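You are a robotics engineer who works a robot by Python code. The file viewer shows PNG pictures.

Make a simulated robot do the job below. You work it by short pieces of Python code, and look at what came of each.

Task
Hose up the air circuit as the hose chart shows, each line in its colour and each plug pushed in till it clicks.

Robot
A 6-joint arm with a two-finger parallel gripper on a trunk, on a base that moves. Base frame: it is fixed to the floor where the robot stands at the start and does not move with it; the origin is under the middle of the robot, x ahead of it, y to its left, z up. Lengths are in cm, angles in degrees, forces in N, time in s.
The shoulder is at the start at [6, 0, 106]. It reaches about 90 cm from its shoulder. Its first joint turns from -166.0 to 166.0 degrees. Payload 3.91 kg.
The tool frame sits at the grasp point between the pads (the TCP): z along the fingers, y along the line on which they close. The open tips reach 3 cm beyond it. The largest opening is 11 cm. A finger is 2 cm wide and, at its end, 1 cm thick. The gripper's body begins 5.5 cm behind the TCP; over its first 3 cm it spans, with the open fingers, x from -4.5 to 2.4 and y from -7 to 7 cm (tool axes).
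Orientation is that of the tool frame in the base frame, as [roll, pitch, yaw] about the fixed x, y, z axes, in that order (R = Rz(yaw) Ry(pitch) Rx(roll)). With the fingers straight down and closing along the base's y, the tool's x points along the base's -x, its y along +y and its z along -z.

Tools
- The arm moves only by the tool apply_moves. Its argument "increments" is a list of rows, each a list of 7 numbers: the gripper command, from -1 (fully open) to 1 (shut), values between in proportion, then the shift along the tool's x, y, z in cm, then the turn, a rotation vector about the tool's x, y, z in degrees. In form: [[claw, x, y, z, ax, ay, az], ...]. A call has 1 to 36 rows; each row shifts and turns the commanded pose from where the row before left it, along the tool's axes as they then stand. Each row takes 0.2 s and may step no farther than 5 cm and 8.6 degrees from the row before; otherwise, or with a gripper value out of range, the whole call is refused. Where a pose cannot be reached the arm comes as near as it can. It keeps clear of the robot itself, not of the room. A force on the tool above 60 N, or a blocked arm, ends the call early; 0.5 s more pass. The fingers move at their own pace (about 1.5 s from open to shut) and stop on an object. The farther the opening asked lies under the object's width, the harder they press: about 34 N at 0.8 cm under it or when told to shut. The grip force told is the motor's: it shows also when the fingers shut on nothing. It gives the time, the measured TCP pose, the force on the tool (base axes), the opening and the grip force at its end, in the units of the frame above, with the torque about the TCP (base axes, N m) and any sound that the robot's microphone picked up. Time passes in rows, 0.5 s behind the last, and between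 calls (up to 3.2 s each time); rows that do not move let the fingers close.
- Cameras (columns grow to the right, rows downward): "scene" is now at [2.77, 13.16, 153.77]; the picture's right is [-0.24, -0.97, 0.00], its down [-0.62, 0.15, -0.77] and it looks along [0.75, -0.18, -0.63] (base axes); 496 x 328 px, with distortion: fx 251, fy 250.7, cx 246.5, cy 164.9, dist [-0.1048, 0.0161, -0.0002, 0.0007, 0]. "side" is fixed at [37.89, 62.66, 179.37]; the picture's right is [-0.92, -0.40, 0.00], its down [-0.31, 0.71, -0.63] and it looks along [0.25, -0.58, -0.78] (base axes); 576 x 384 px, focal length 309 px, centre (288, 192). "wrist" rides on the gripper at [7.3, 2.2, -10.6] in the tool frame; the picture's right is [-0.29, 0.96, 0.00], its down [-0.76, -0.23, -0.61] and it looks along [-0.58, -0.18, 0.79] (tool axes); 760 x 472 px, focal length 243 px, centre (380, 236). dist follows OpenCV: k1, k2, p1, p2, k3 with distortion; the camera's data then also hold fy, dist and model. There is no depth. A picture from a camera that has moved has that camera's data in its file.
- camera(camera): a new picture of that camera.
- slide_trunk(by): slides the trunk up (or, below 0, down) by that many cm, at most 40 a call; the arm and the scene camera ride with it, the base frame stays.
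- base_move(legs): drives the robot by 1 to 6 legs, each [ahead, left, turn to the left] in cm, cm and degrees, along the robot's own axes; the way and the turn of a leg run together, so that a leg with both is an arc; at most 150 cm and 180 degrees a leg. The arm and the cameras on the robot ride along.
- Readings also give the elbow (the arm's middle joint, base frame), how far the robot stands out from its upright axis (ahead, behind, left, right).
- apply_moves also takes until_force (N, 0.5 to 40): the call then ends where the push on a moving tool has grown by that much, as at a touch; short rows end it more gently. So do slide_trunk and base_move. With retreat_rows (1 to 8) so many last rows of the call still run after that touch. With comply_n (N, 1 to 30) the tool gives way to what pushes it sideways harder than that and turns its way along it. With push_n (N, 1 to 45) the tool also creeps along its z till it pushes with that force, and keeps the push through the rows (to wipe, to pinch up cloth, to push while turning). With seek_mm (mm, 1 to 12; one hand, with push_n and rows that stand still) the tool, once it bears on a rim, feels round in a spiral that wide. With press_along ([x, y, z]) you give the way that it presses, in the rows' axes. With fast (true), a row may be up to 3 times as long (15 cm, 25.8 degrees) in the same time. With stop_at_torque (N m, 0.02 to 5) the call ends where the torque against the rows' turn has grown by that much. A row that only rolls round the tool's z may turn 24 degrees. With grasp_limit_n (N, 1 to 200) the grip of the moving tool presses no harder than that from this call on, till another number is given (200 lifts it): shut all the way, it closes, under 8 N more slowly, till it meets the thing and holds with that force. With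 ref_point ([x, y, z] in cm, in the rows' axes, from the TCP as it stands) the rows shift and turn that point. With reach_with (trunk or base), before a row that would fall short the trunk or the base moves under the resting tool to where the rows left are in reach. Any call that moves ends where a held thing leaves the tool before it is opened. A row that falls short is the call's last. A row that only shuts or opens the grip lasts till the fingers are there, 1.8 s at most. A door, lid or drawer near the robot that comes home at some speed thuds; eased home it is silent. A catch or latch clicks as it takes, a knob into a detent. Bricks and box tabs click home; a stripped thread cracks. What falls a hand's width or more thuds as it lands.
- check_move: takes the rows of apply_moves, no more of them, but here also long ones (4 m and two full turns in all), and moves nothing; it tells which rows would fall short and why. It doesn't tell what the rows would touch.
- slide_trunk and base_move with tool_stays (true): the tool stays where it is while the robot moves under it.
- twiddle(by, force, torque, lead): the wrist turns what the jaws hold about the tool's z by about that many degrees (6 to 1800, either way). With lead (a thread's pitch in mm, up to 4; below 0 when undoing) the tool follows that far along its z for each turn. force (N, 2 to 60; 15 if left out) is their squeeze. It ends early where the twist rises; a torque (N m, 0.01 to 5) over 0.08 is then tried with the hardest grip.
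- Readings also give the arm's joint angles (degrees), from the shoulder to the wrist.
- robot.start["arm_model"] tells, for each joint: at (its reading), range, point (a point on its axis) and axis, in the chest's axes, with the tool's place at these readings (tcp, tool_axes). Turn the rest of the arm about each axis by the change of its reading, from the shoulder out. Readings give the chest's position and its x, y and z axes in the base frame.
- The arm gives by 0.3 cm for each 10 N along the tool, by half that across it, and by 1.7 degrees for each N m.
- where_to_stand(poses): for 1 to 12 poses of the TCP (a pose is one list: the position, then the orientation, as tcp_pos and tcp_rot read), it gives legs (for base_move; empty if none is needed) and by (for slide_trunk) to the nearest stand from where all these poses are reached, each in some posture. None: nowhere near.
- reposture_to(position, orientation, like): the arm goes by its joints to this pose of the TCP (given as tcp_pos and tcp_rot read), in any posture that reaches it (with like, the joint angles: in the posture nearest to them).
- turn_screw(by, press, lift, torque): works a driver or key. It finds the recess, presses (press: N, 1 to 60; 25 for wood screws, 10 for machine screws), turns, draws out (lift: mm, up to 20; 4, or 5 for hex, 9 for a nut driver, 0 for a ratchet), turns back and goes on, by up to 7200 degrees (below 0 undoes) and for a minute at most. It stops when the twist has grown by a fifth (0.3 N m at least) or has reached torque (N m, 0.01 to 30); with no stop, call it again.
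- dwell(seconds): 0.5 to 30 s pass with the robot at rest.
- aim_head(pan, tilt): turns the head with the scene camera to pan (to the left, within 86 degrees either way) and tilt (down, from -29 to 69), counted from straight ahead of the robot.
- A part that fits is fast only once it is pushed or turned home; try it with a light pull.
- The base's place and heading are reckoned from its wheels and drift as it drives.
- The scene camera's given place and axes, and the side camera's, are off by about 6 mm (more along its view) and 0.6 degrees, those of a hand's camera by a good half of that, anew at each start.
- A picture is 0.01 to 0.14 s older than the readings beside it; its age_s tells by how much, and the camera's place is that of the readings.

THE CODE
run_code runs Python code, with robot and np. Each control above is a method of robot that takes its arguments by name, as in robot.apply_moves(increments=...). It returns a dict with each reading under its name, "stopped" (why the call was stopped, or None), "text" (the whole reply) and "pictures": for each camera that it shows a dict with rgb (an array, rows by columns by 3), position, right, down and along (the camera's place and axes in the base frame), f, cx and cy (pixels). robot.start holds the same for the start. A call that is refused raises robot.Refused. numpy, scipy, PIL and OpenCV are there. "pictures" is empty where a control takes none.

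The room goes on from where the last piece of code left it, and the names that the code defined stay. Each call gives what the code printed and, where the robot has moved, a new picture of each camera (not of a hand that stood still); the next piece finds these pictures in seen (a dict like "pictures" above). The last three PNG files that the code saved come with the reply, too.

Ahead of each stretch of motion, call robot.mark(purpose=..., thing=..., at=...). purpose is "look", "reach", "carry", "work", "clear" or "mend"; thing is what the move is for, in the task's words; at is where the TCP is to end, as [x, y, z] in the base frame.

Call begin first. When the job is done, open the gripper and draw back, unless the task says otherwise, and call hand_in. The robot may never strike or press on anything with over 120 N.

Request:
begin()

```text
The code runs in /workdir/runs/start0.
clock: 0.0
tcp_pos: [35.52, -17.93, 118.21]
tcp_rot: [180.0, 0.0, 180.0]
wrist_force: [0.2, -1.5, -0.6]
torque: [-0.03, 0.03, -0.01]
gripper_width: 10.98
gripper_force: 0.1
joint angles: [31.3, 6.2, 0.0, 85.1, 0.0, 88.7, -31.3]
elbow: [6.74, -0.64, 142.51]
trunk travel left (down, up): [-50.0, 9.0]
robot x, y, heading: [-0.18, 0.2, -0.1]
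stands out: [40.8, 29.6, 29.6, 29.6]
chest position: [0.01, 0.06, 105.95]
chest axes: [[1.0, 0.0, -0.0002], [0.0, 1.0, -0.0002], [0.0002, 0.0002, 1.0]]
head pan, tilt: [-13.8, 39.4]
at 0 s; pictures: scene, wrist, side
```

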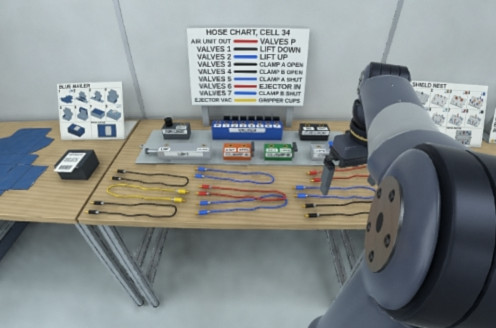

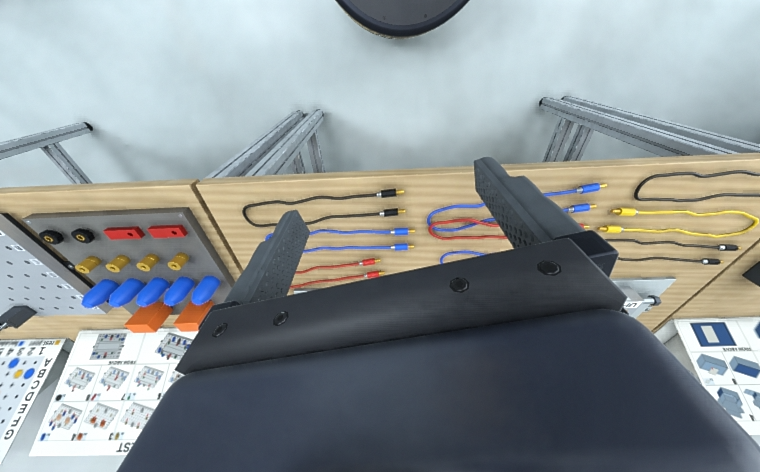

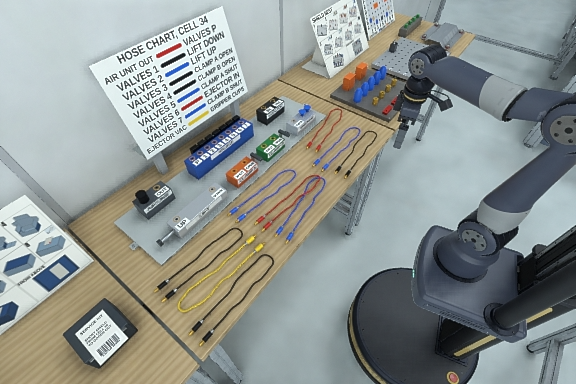

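```python
import cv2, os
from PIL import Image
print(robot.start.keys())
for k,v in robot.start.items():
    if k not in('pictures','text'): print(k,v)
P=robot.start['pictures']
for c in P:
    print(c,{k:v for k,v in P[c].items() if k!='rgb'})
def crop(img,box,s,name):
    x0,y0,x1,y1=box
    im=Image.fromarray(np.asarray(img).astype('uint8')).crop(box).resize((int((x1-x0)*s),int((y1-y0)*s)),Image.LANCZOS)
    im.save(name)
crop(P['scene']['rgb'],(70,15,400,235),4,'a.png')
crop(P['side']['rgb'],(80,0,400,360),4,'b.png')
print(os.listdir('.'))
```

```text
dict_keys(['stopped', 'text', 'clock', 'tcp_pos', 'tcp_rot', 'wrist_force', 'torque', 'gripper_width', 'gripper_force', 'joint angles', 'elbow', 'trunk travel left (down, up)', 'robot x, y, heading', 'stands out', 'chest position', 'chest axes', 'head pan, tilt', 'pictures', 'arm_model'])
stopped None
clock 0.0
tcp_pos [35.52, -17.93, 118.21]
tcp_rot [180.0, 0.0, 180.0]
wrist_force [0.2, -1.5, -0.6]
torque [-0.03, 0.03, -0.01]
gripper_width 10.98
gripper_force 0.1
joint angles [31.3, 6.2, 0.0, 85.1, 0.0, 88.7, -31.3]
elbow [6.74, -0.64, 142.51]
trunk travel left (down, up) [-50.0, 9.0]
robot x, y, heading [-0.18, 0.2, -0.1]
stands out [40.8, 29.6, 29.6, 29.6]
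chest position [0.01, 0.06, 105.95]
chest axes [[1.0, 0.0, -0.0002], [0.0, 1.0, -0.0002], [0.0002, 0.0002, 1.0]]
head pan, tilt [-13.8, 39.4]
arm_model {'at': [31.25, 6.24, 0.0, 85.07, 0.0, 88.69, -31.26], 'range': [[-164.0, 164.0], [-84.0, 118.0], [0.0, 0.0], [2.0, 152.0], [-164.0, 164.0], [-115.0, 115.0], [-172.0, 172.0]], 'point': [[5.98, -0.01, -16.55], [5.98, -0.02, 0.02], [6.99, -0.63, 10.87], [6.8, -0.53, 36.53], [15.94, -6.07, 33.28], [35.46, -17.92, 32.76], [35.46, -17.92, 25.76]], 'axis': [[0.0002, 0.0002, -1.0], [0.5188, 0.8549, 0.0002], [0.0, 0.0, 0.0], [0.5188, 0.8549, 0.0002], [0.8546, -0.5187, -0.0228], [0.5188, 0.8549, 0.0002], [0.0002, 0.0001, -1.0]], 'slides': [False, False, False, False, False, False, False], 'tcp': [35.47, -17.92, 12.26], 'tool_axes': [[-1.0, 0.0, -0.0002], [0.0, 1.0, 0.0001], [0.0002, 0.0001, -1.0]]}
scene {'position': array([  2.77,  13.16, 153.77]), 'right': array([-2.385e-01, -9.711e-01,  2.000e-04]), 'down': array([-0.6164,  0.1512, -0.7728]), 'along': array([ 0.7504, -0.1844, -0.6347]), 'f': 251.0, 'cx': 246.5, 'cy': 164.9, 'fy': 250.7, 'dist': array([-0.1048,  0.0161, -0.0002,  0.0007,  0.    ]), 'model': 'radial', 'age_s': 0.025}
wrist {'position': array([ 28.15, -15.84, 128.98]), 'right': array([ 0.2899,  0.9571, -0.0012]), 'down': array([ 0.7611, -0.2297,  0.6066]), 'along': array([ 0.5802, -0.1767, -0.795 ]), 'f': 242.6, 'cx': 380.0, 'cy': 236.0, 'age_s': 0.051}
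side {'position': array([ 37.89,  62.66, 179.37]), 'right': array([-0.9171, -0.3986,  0.    ]), 'down': array([-0.3104,  0.7141, -0.6275]), 'along': array([ 0.2501, -0.5755, -0.7786]), 'f': 308.6, 'cx': 288.0, 'cy': 192.0, 'age_s': 0.055}
['now.json', '.link', '.new', 'a.png', '.mark', '.shown', 'printed.txt', 'pics', 'b.png']
at 0 s; pictures: a.png, b.png
```

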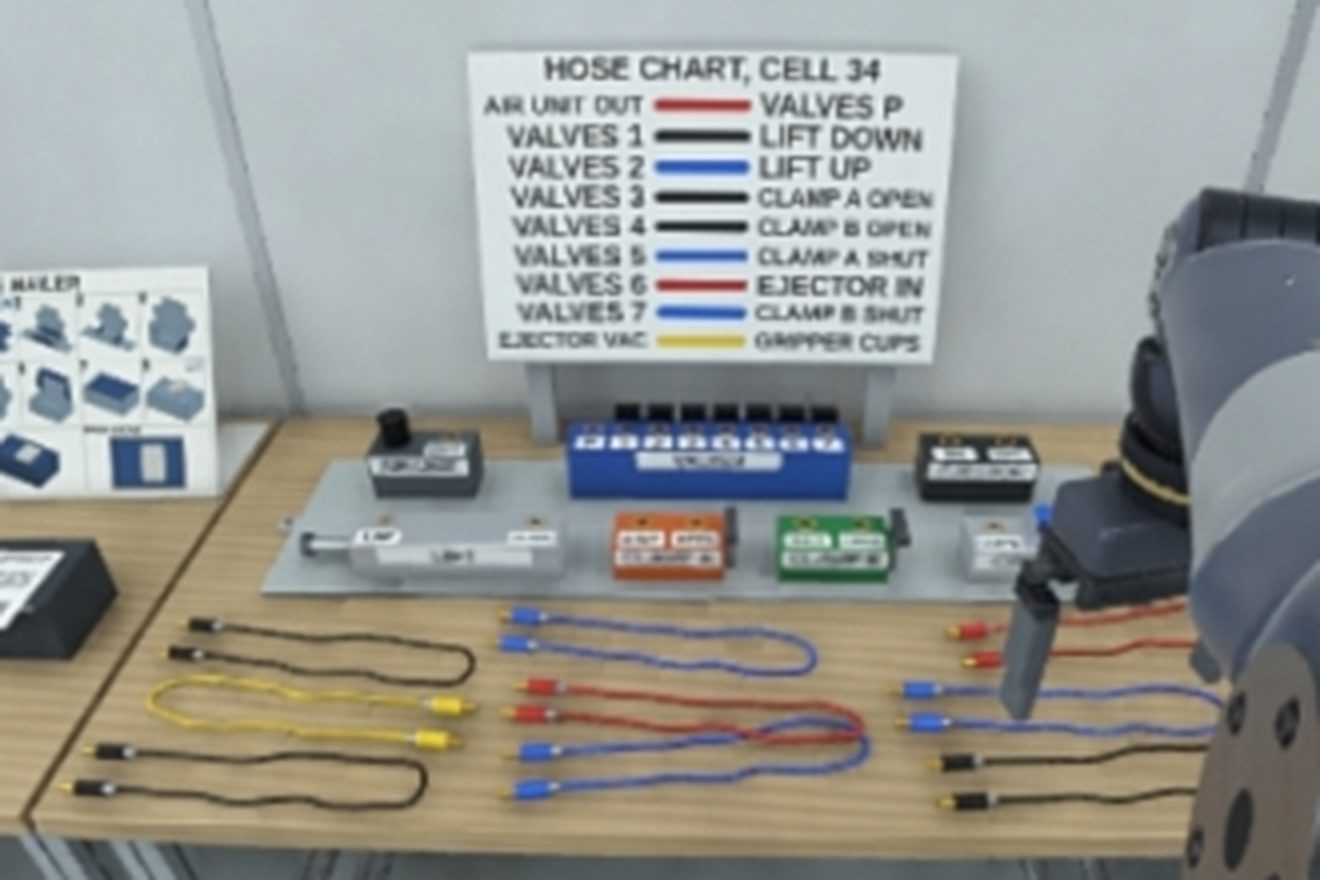

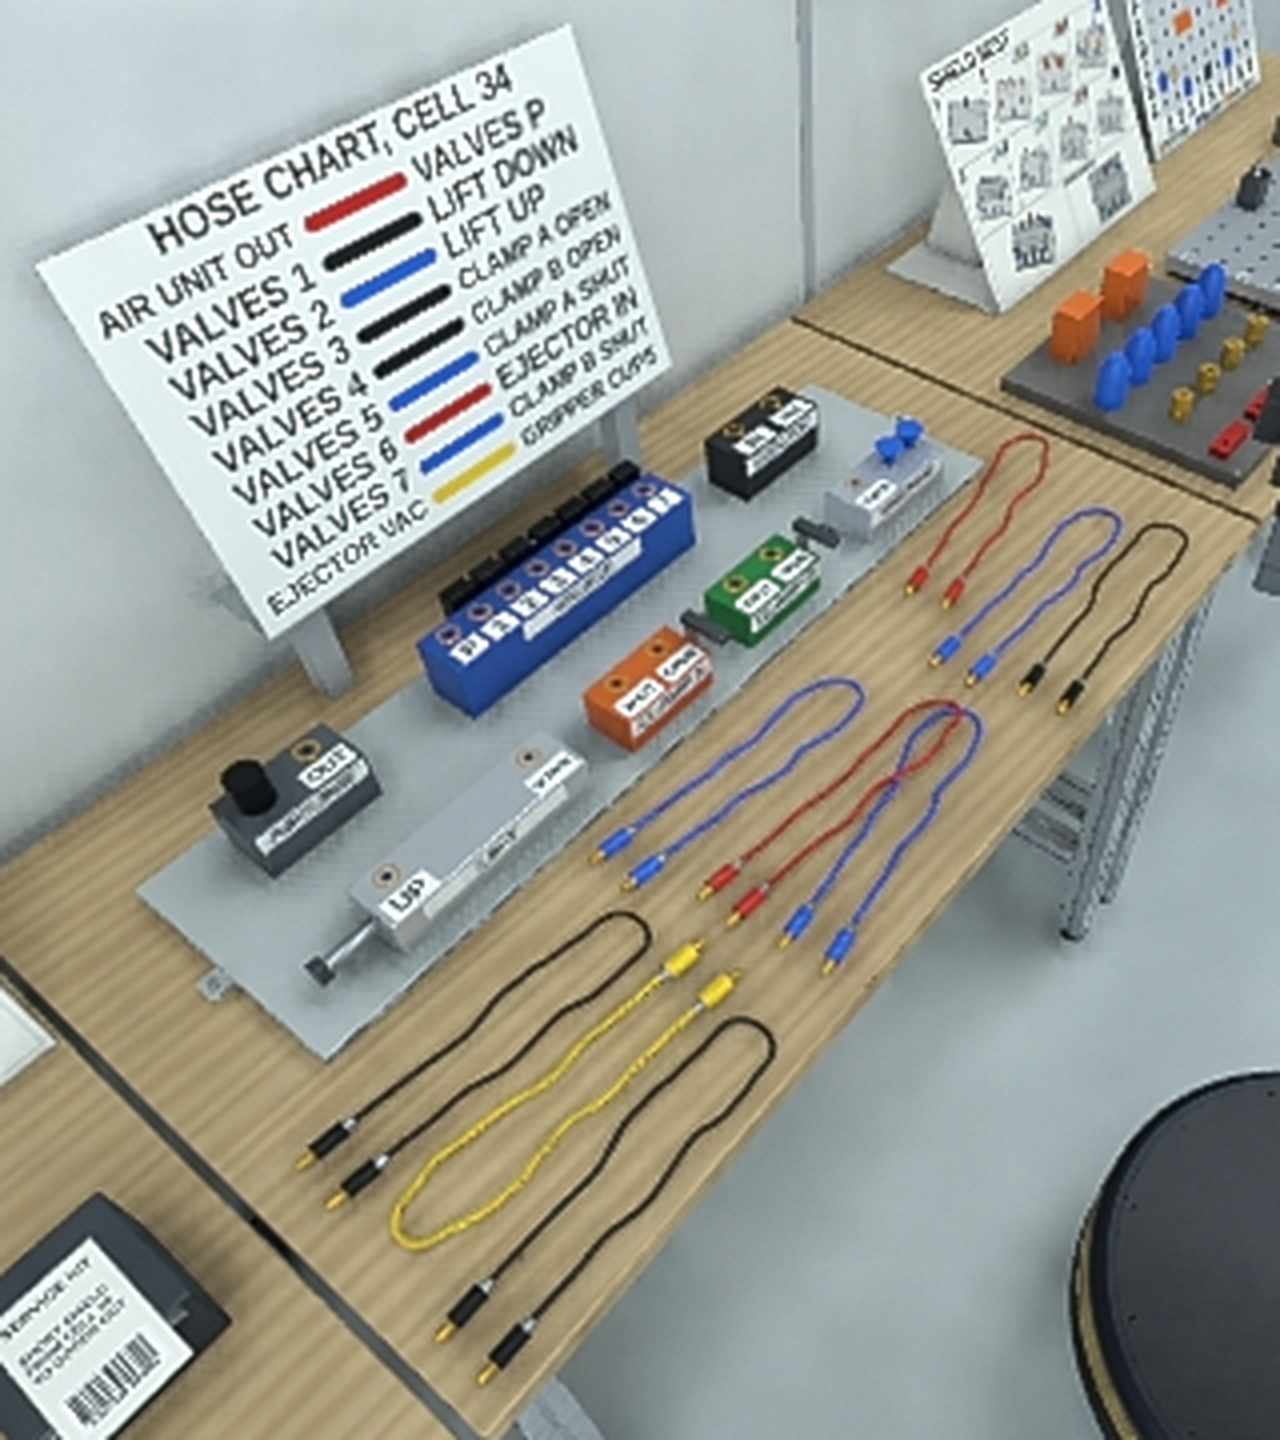

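```python
open('lib.py','w').write('''
import numpy as np, cv2
from PIL import Image, ImageDraw
from scipy.spatial.transform import Rotation as Rot
def ray(c,u,v):
    fy=c.get('fy',c['f'])
    if 'dist' in c and c['dist'] is not None:
        K=np.array([[c['f'],0,c['cx']],[0,fy,c['cy']],[0,0,1.]])
        p=cv2.undistortPoints(np.array([[[u,v]]],float),K,np.array(c['dist'],float))[0,0]
    else: p=np.array([(u-c['cx'])/c['f'],(v-c['cy'])/fy])
    d=np.array(c['along'])+p[0]*np.array(c['right'])+p[1]*np.array(c['down'])
    return np.array(c['position'],float),d/np.linalg.norm(d)
def proj(c,X):
    X=np.atleast_2d(np.array(X,float))-np.array(c['position'])
    z=X@np.array(c['along']); x=X@np.array(c['right'])/z; y=X@np.array(c['down'])/z
    if 'dist' in c and c['dist'] is not None:
        k1,k2,p1,p2,k3=c['dist']; r2=x*x+y*y; g=1+k1*r2+k2*r2**2+k3*r2**3
        x,y=x*g+2*p1*x*y+p2*(r2+2*x*x), y*g+p1*(r2+2*y*y)+2*p2*x*y
    return np.stack([c['f']*x+c['cx'],c.get('fy',c['f'])*y+c['cy']],1).squeeze()
def onz(c,u,v,z):
    o,d=ray(c,u,v); return o+d*(z-o[2])/d[2]
def tri(obs):
    A=np.zeros((3,3));b=np.zeros(3);rs=[]
    for c,u,v in obs:
        o,d=ray(c,u,v);M=np.eye(3)-np.outer(d,d);A+=M;b+=M@o;rs.append((M,o))
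    X=np.linalg.solve(A,b)
    return X,[round(float(np.linalg.norm(M@(X-o))),2) for M,o in rs]
def zoom(c,box,s,name,pts=None,grid=10):
    img=c['rgb'] if isinstance(c,dict) else c
    x0,y0,x1,y1=[int(round(b)) for b in box]
    im=Image.fromarray(np.asarray(img).astype('uint8')).crop((x0,y0,x1,y1)).resize((int((x1-x0)*s),int((y1-y0)*s)),Image.BICUBIC)
    d=ImageDraw.Draw(im)
    if grid:
        for x in range((x0//grid+1)*grid,x1,grid):
            d.line([((x-x0)*s,0),((x-x0)*s,8)],fill=(255,0,255)); d.text(((x-x0)*s+2,8),str(x),fill=(255,0,255))
        for y in range((y0//grid+1)*grid,y1,grid):
            d.line([(0,(y-y0)*s),(8,(y-y0)*s)],fill=(255,0,255)); d.text((10,(y-y0)*s-5),str(y),fill=(255,0,255))
    if pts is not None:
        for u,v in np.atleast_2d(pts):
            x=(u-x0)*s;y=(v-y0)*s
            d.line([(x-5,y),(x+5,y)],fill=(0,255,0));d.line([(x,y-5),(x,y+5)],fill=(0,255,0))
    if name: im.save(name)
    return im
''')
exec(open('lib.py').read())
P0=P
zoom(P['scene'],(130,105,250,225),10,'a.png')
zoom(P['scene'],(240,105,360,225),10,'b.png')
zoom(P['side'],(200,85,330,200),10,'c.png')
```

```text
at 0 s; pictures: a.png, b.png, c.png
```

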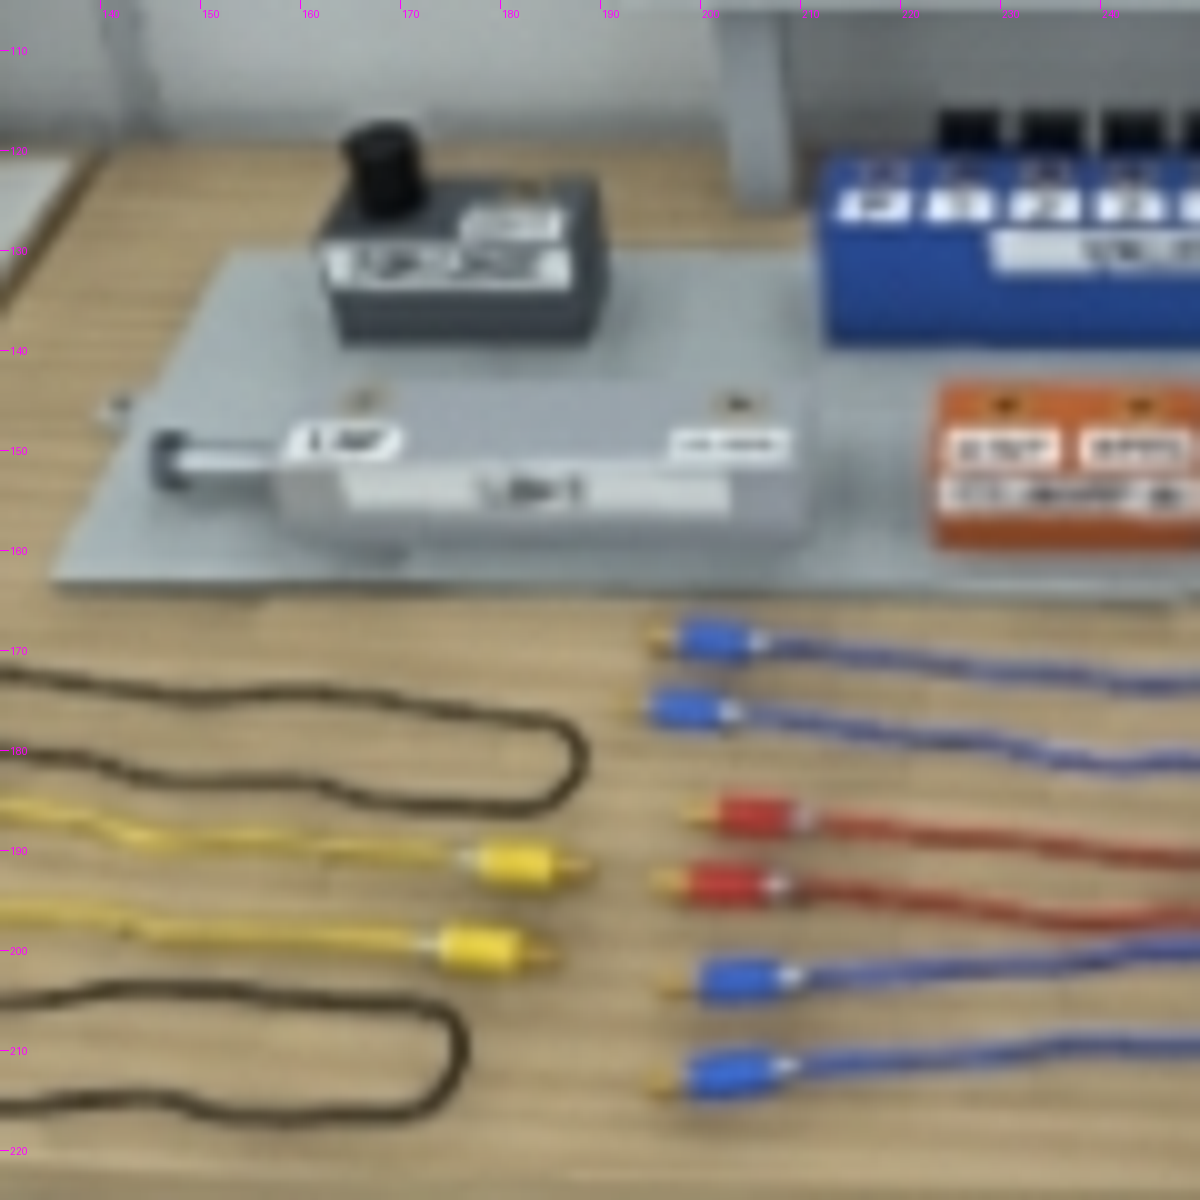

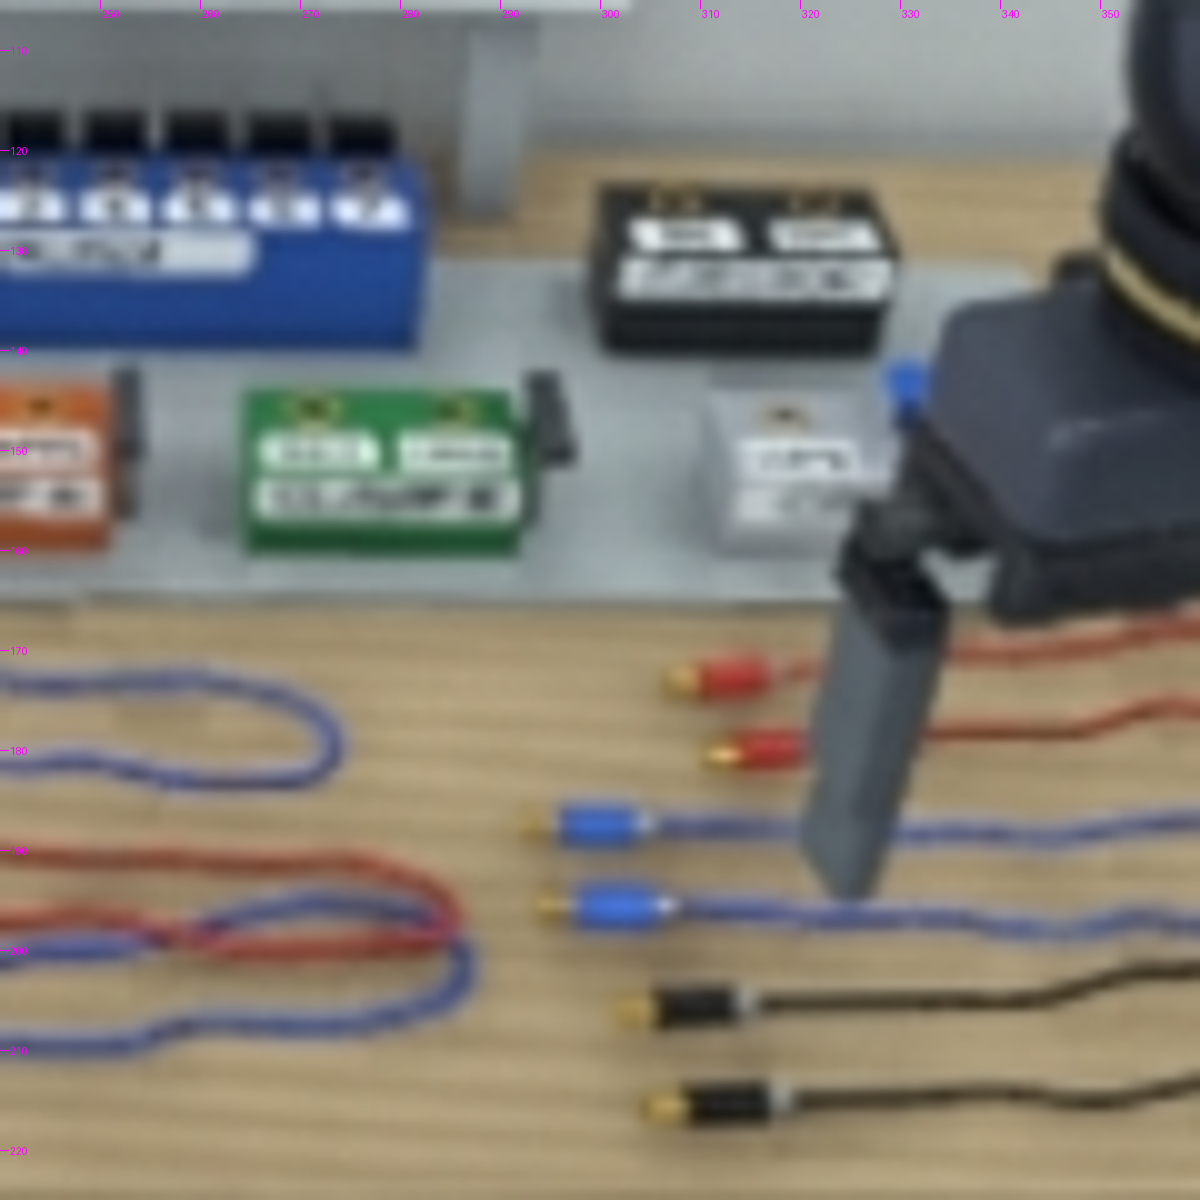

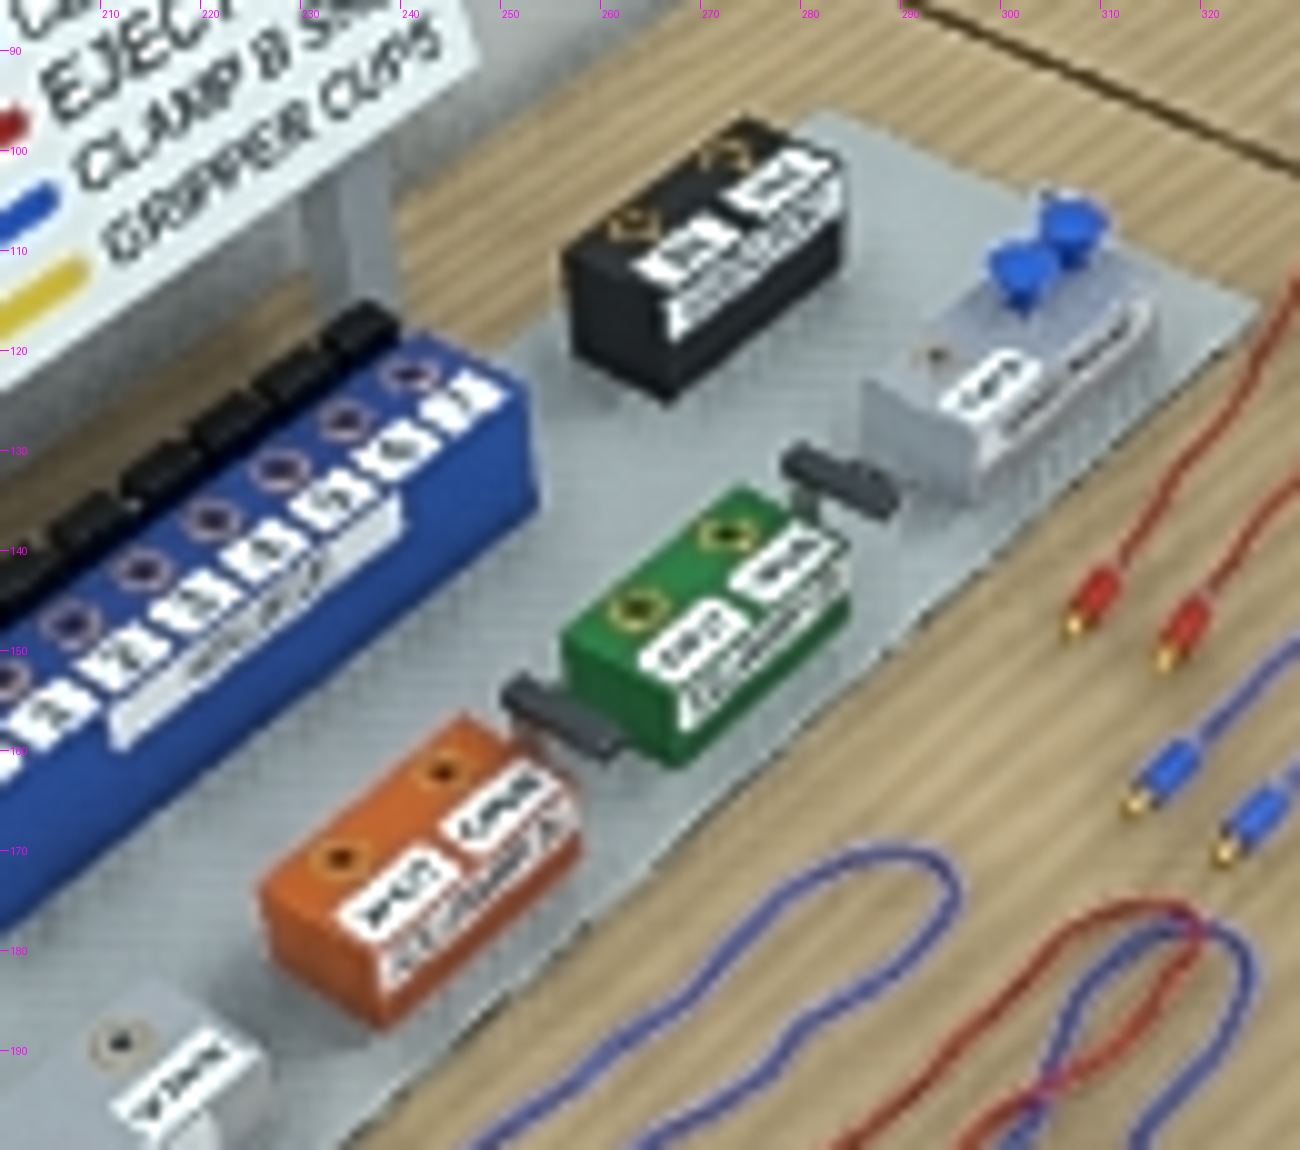

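```python
zoom(P['side'],(110,140,240,270),10,'a.png')
zoom(P['side'],(145,195,305,355),8,'b.png')
zoom(P['scene'],(75,155,195,230),10,'c.png')
```

```text
at 0 s; pictures: a.png, b.png, c.png
```

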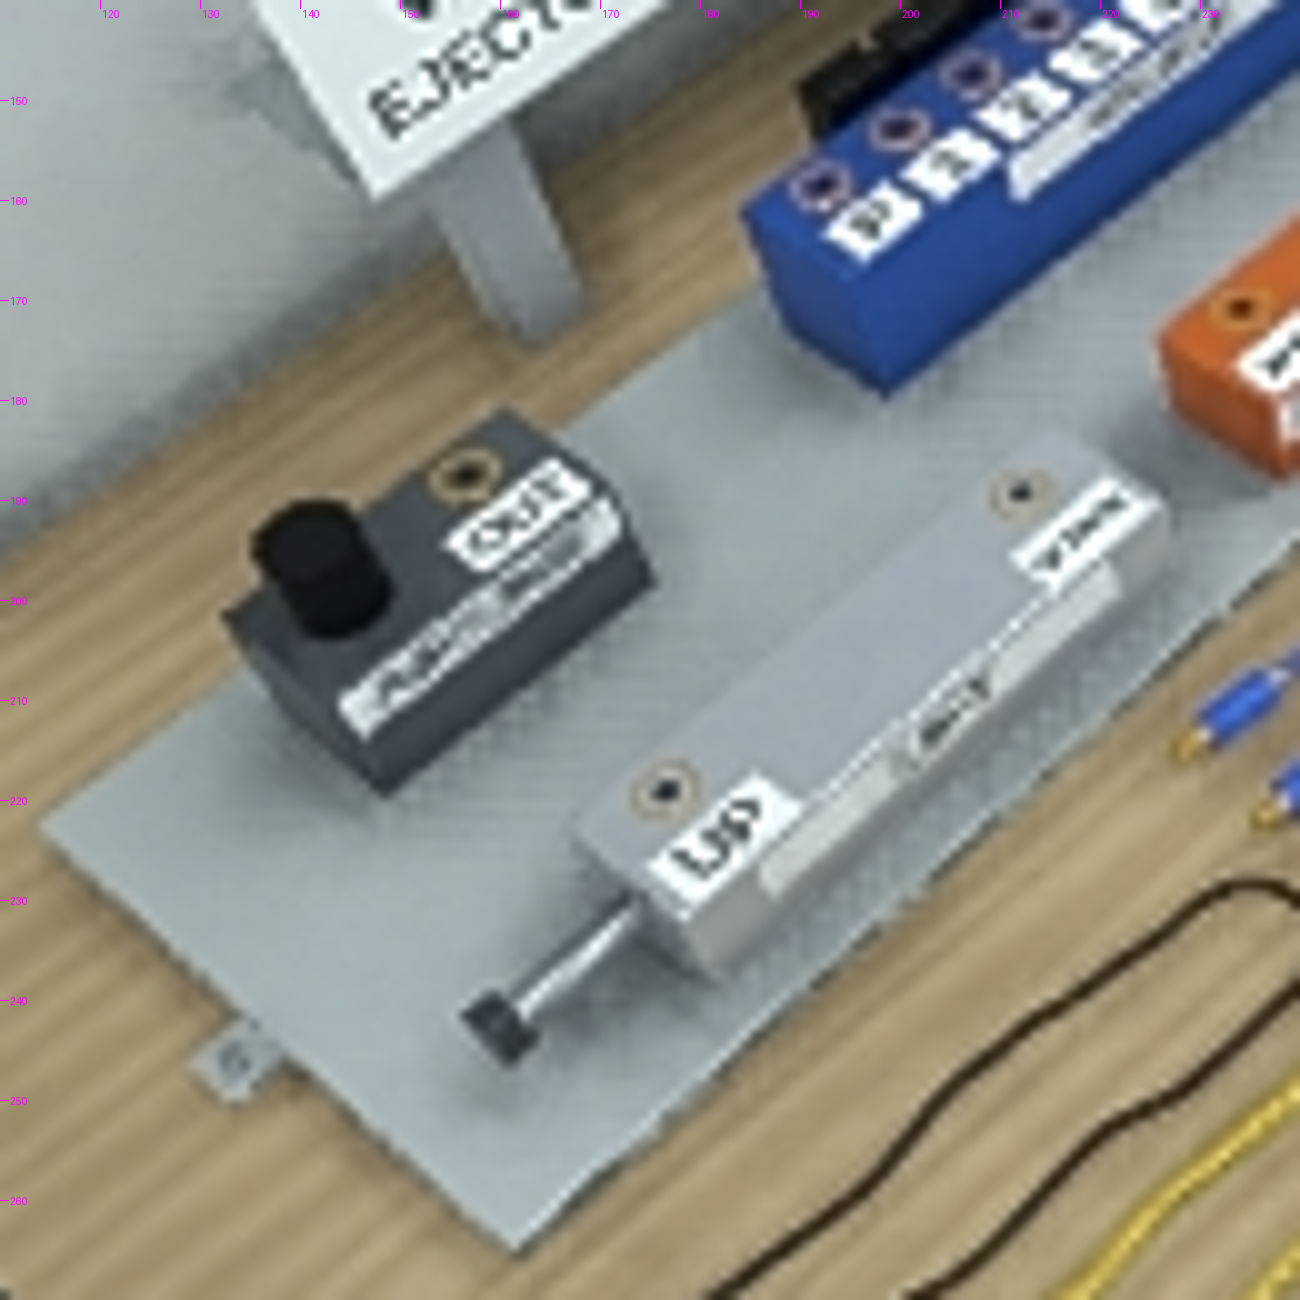

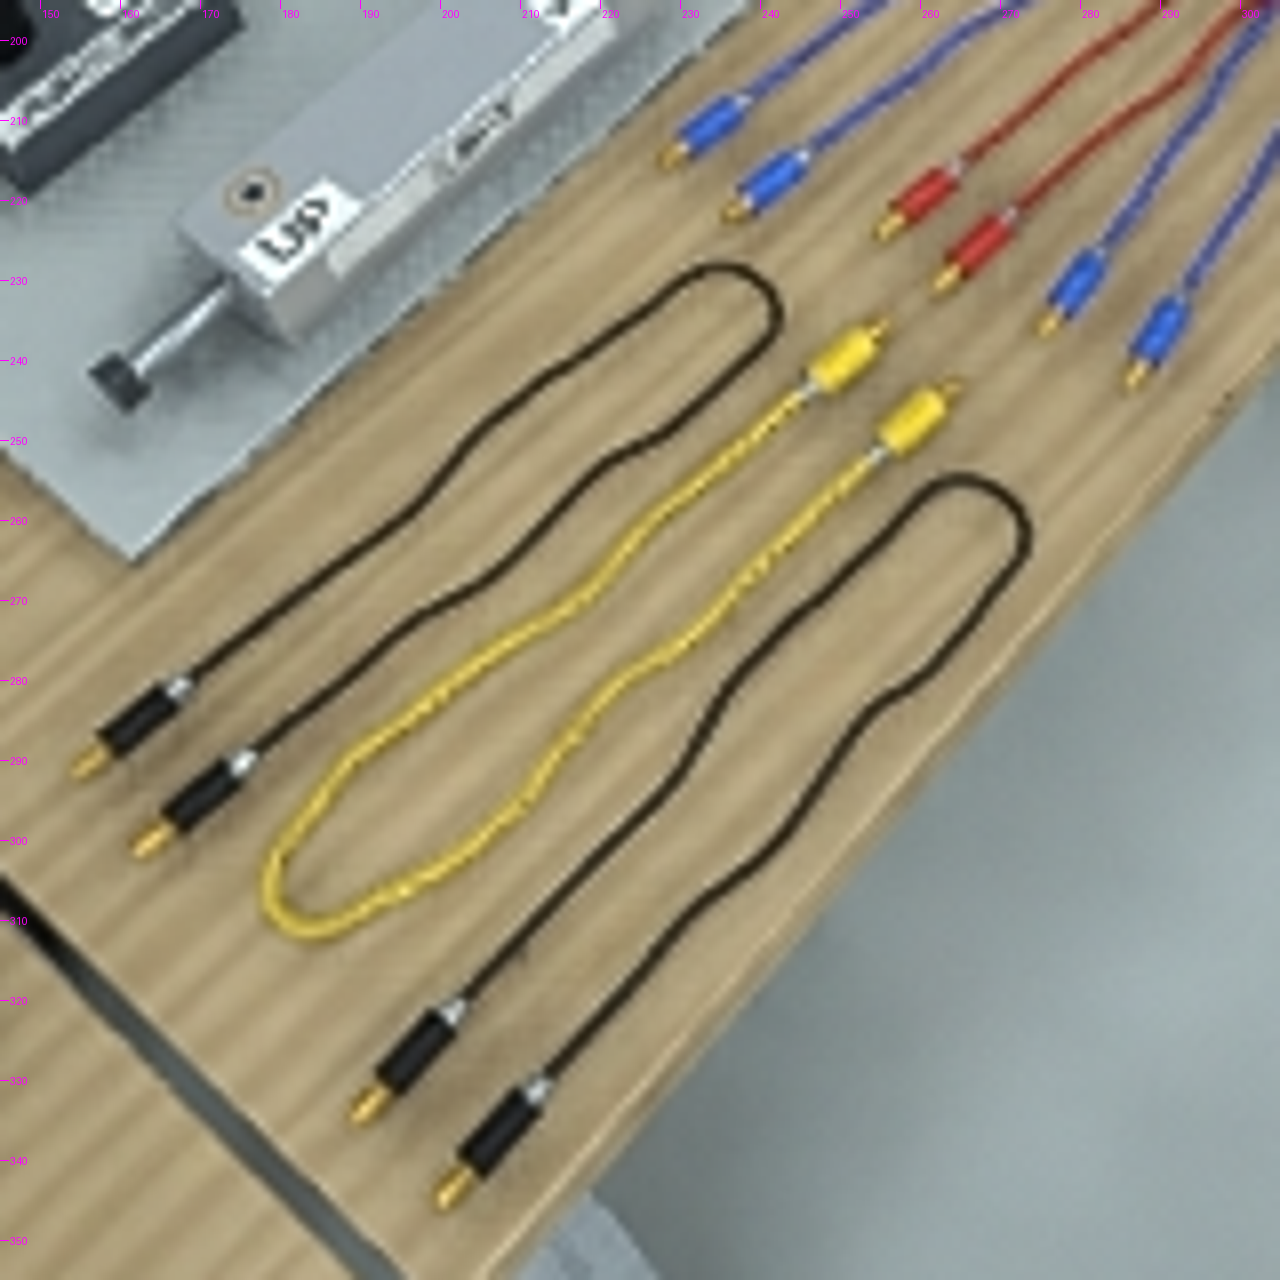

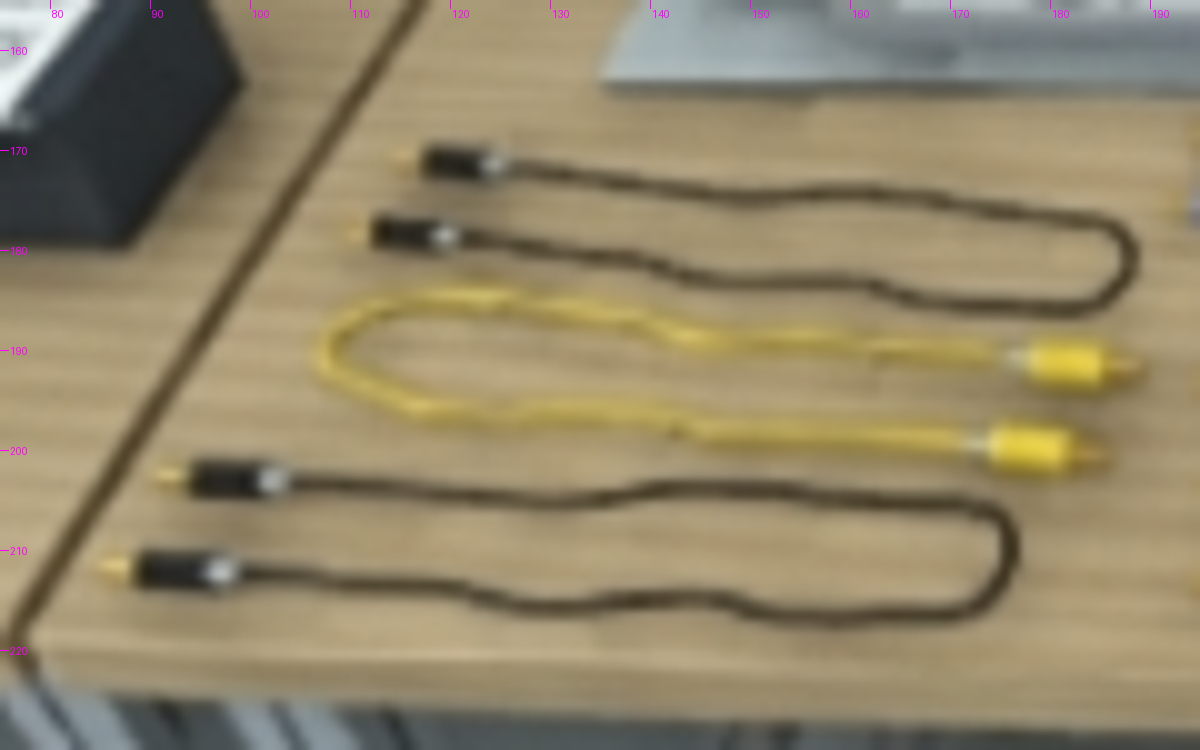

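```python
sc,sd=P['scene'],P['side']
pairs={
'OUT':((182.3,123.9),(156.6,187.4)),
'P':((218.4,122.3),(192.2,158.5)),
'V1':((226.4,122.4),(199.9,152.8)),
'V2':((234.8,122.4),(207.2,147.3)),
'V3':((243.1,122.6),(214.3,142.0)),
'V4':((251.5,122.7),(221.3,136.9)),
'V5':((259.7,122.8),(228.0,131.9)),
'V6':((268,122.9),(234.5,127.1)),
'V7':((276.3,123),(240.9,122.5)),
'IN':((307.5,124.9),(263.3,107.1)),
'VAC':((321.5,125.1),(272.5,100.5)),
'UP':((166.5,145),(176.6,219.1)),
'DOWN':((203.9,145.3),(212.1,189.2)),
'AS':((230.6,145.4),(234.1,170.7)),
'AO':((244.1,145.6),(244.3,162.1)),
'BS':((271.2,145.9),(263.6,145.8)),
'BO':((285.2,146),(272.7,138.3)),
'CUPS':((318.4,146.4),(293.6,120.5)),
'k1a':((120.2,171),(162.2,285)),
'k1b':((115.2,178.1),(170.2,294.6)),
'ya':((181.6,191.3),(250.5,240)),
'yb':((177.9,199.8),(259.3,247.7)),
'k2a':((97.4,202.8),(196.8,326.4)),
'k2b':((92.2,211.8),(207.2,336.5)),
'b1a':((201.5,168.9),(233.8,210.6)),
'b1b':((198.4,175.8),(241.4,217.4)),
'r1a':((205.5,186.5),(260.5,219)),
'r1b':((202.3,193.3),(267.4,225.5)),
'b2a':((203.9,202.9),(279.5,230.3)),
'b2b':((202.9,212.3),(290,236.5)),
'r2a':((313.4,172.8),(309.4,144.2)),
'r2b':((317,179.9),(318.4,147.6)),
'b3a':((299.8,187.4),(316.6,162.1)),
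'b3b':((301.6,195.5),(325.6,166.7)),
'k3a':((309.4,205.5),(338.5,169)),
'k3b':((313,215.3),(348.3,173.2)),
'plateFL':((135.3,163),(161.5,265)),
'plateBL':((153,130.2),(114,222.5)),
}
T={}
for k,(a,b) in pairs.items():
    X,r=tri([(sc,*a),(sd,*b)]);T[k]=X;print(k,X.round(2),r)
```

```text
OUT [107.66  17.74  95.84] [0.3, 0.3]
P [103.82   1.38  96.54] [0.38, 0.38]
V1 [102.72  -2.18  96.67] [0.45, 0.45]
V2 [101.87  -5.92  96.62] [0.46, 0.46]
V3 [100.99  -9.63  96.55] [0.51, 0.51]
V4 [100.06 -13.35  96.52] [0.51, 0.51]
V5 [ 99.1  -16.99  96.55] [0.56, 0.56]
V6 [ 98.19 -20.68  96.53] [0.57, 0.57]
V7 [ 97.21 -24.35  96.53] [0.57, 0.57]
IN [ 93.88 -38.57  95.64] [0.67, 0.67]
VAC [ 92.41 -45.    95.47] [0.61, 0.61]
UP [94.27 25.18 94.21] [0.23, 0.23]
DOWN [90.29  9.73 94.25] [0.36, 0.36]
AS [87.49 -1.08 94.33] [0.41, 0.41]
AO [86.15 -6.54 94.28] [0.45, 0.45]
BS [ 83.32 -17.46  94.34] [0.56, 0.56]
BO [ 81.99 -23.13  94.23] [0.52, 0.52]
CUPS [ 78.4  -36.63  94.46] [0.7, 0.7]
k1a [86.75 44.52 89.94] [0.18, 0.18]
k1b [82.8  45.93 89.87] [0.17, 0.17]
ya [69.59 20.53 90.  ] [0.33, 0.33]
yb [65.6  21.96 90.1 ] [0.34, 0.34]
k2a [70.56 50.32 89.91] [0.19, 0.19]
k2b [66.55 51.35 89.88] [0.14, 0.14]
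b1a [80.71 12.22 89.73] [0.34, 0.34]
b1b [76.75 13.8  89.87] [0.37, 0.37]
r1a [70.3  11.79 89.86] [0.42, 0.42]
r1b [66.89 13.32 90.06] [0.4, 0.4]
b2a [62.37 13.29 89.87] [0.39, 0.39]
b2b [58.16 14.11 89.98] [0.34, 0.34]
r2a [ 68.38 -30.41  89.63] [0.68, 0.68]
r2b [ 64.13 -29.86  89.75] [0.66, 0.66]
b3a [ 61.95 -21.8   89.66] [0.57, 0.57]
b3b [ 57.74 -20.65  89.91] [0.54, 0.54]
k3a [ 52.61 -21.29  90.09] [0.56, 0.56]
k3b [ 48.42 -20.67  90.09] [0.57, 0.57]
plateFL [91.45 39.15 89.31] [0.15, 0.15]
plateBL [116.37  32.9   89.55] [0.22, 0.22]
at 0 s; pictures: none, as the robot has not moved
```

```python
zoom(sd,(380,30,480,160),9,'a.png')
zoom(P['wrist'],(180,130,660,390),2.7,'b.png',grid=20)
zoom(sd,(330,150,576,384),4.5,'c.png',grid=20)
# table direction
back=np.array([T[k] for k in ['OUT','P','V1','V2','V3','V4','V5','V6','V7','IN','VAC']])
d=np.linalg.svd(back[:,:2]-back[:,:2].mean(0))[2][0];print(d,np.degrees(np.arctan2(d[1],d[0])))
for uv in [(205,355),(305,238),(385,148)]: print(onz(sd,*uv,89.2))
for uv in [(80,220),(200,223),(360,228)]: print(onz(sc,*uv,89.2))
print('chart',tri([(sc,187.5,28),(sd,89,66.5)]),tri([(sc,309.5,29),(sd,222,6)]),tri([(sc,192,105),(sd,147.5,160)]),tri([(sc,303,106),(sd,248,92)]))
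```

```text
[-0.23797118 -0.97127222] -103.76682838993761
[64.9245279  55.25884598 89.2       ]
[53.74080695 11.89410925 89.2       ]
[ 38.687015   -42.35754612  89.2       ]
[64.17394824 55.31596857 89.2       ]
[54.29173382 15.74894595 89.2       ]
[ 39.89127115 -33.00078339  89.2       ]
chart (array([122.13556631,   9.71726265, 133.6740253 ]), [0.14, 0.14]) (array([109.26098826, -40.82483706, 133.75245476]), [0.56, 0.56]) (array([113.64171794,  12.10180356, 101.82957753]), [0.29, 0.29]) (array([100.80961294, -38.4068807 , 101.74979089]), [0.52, 0.52])
at 0 s; pictures: a.png, b.png, c.png
```

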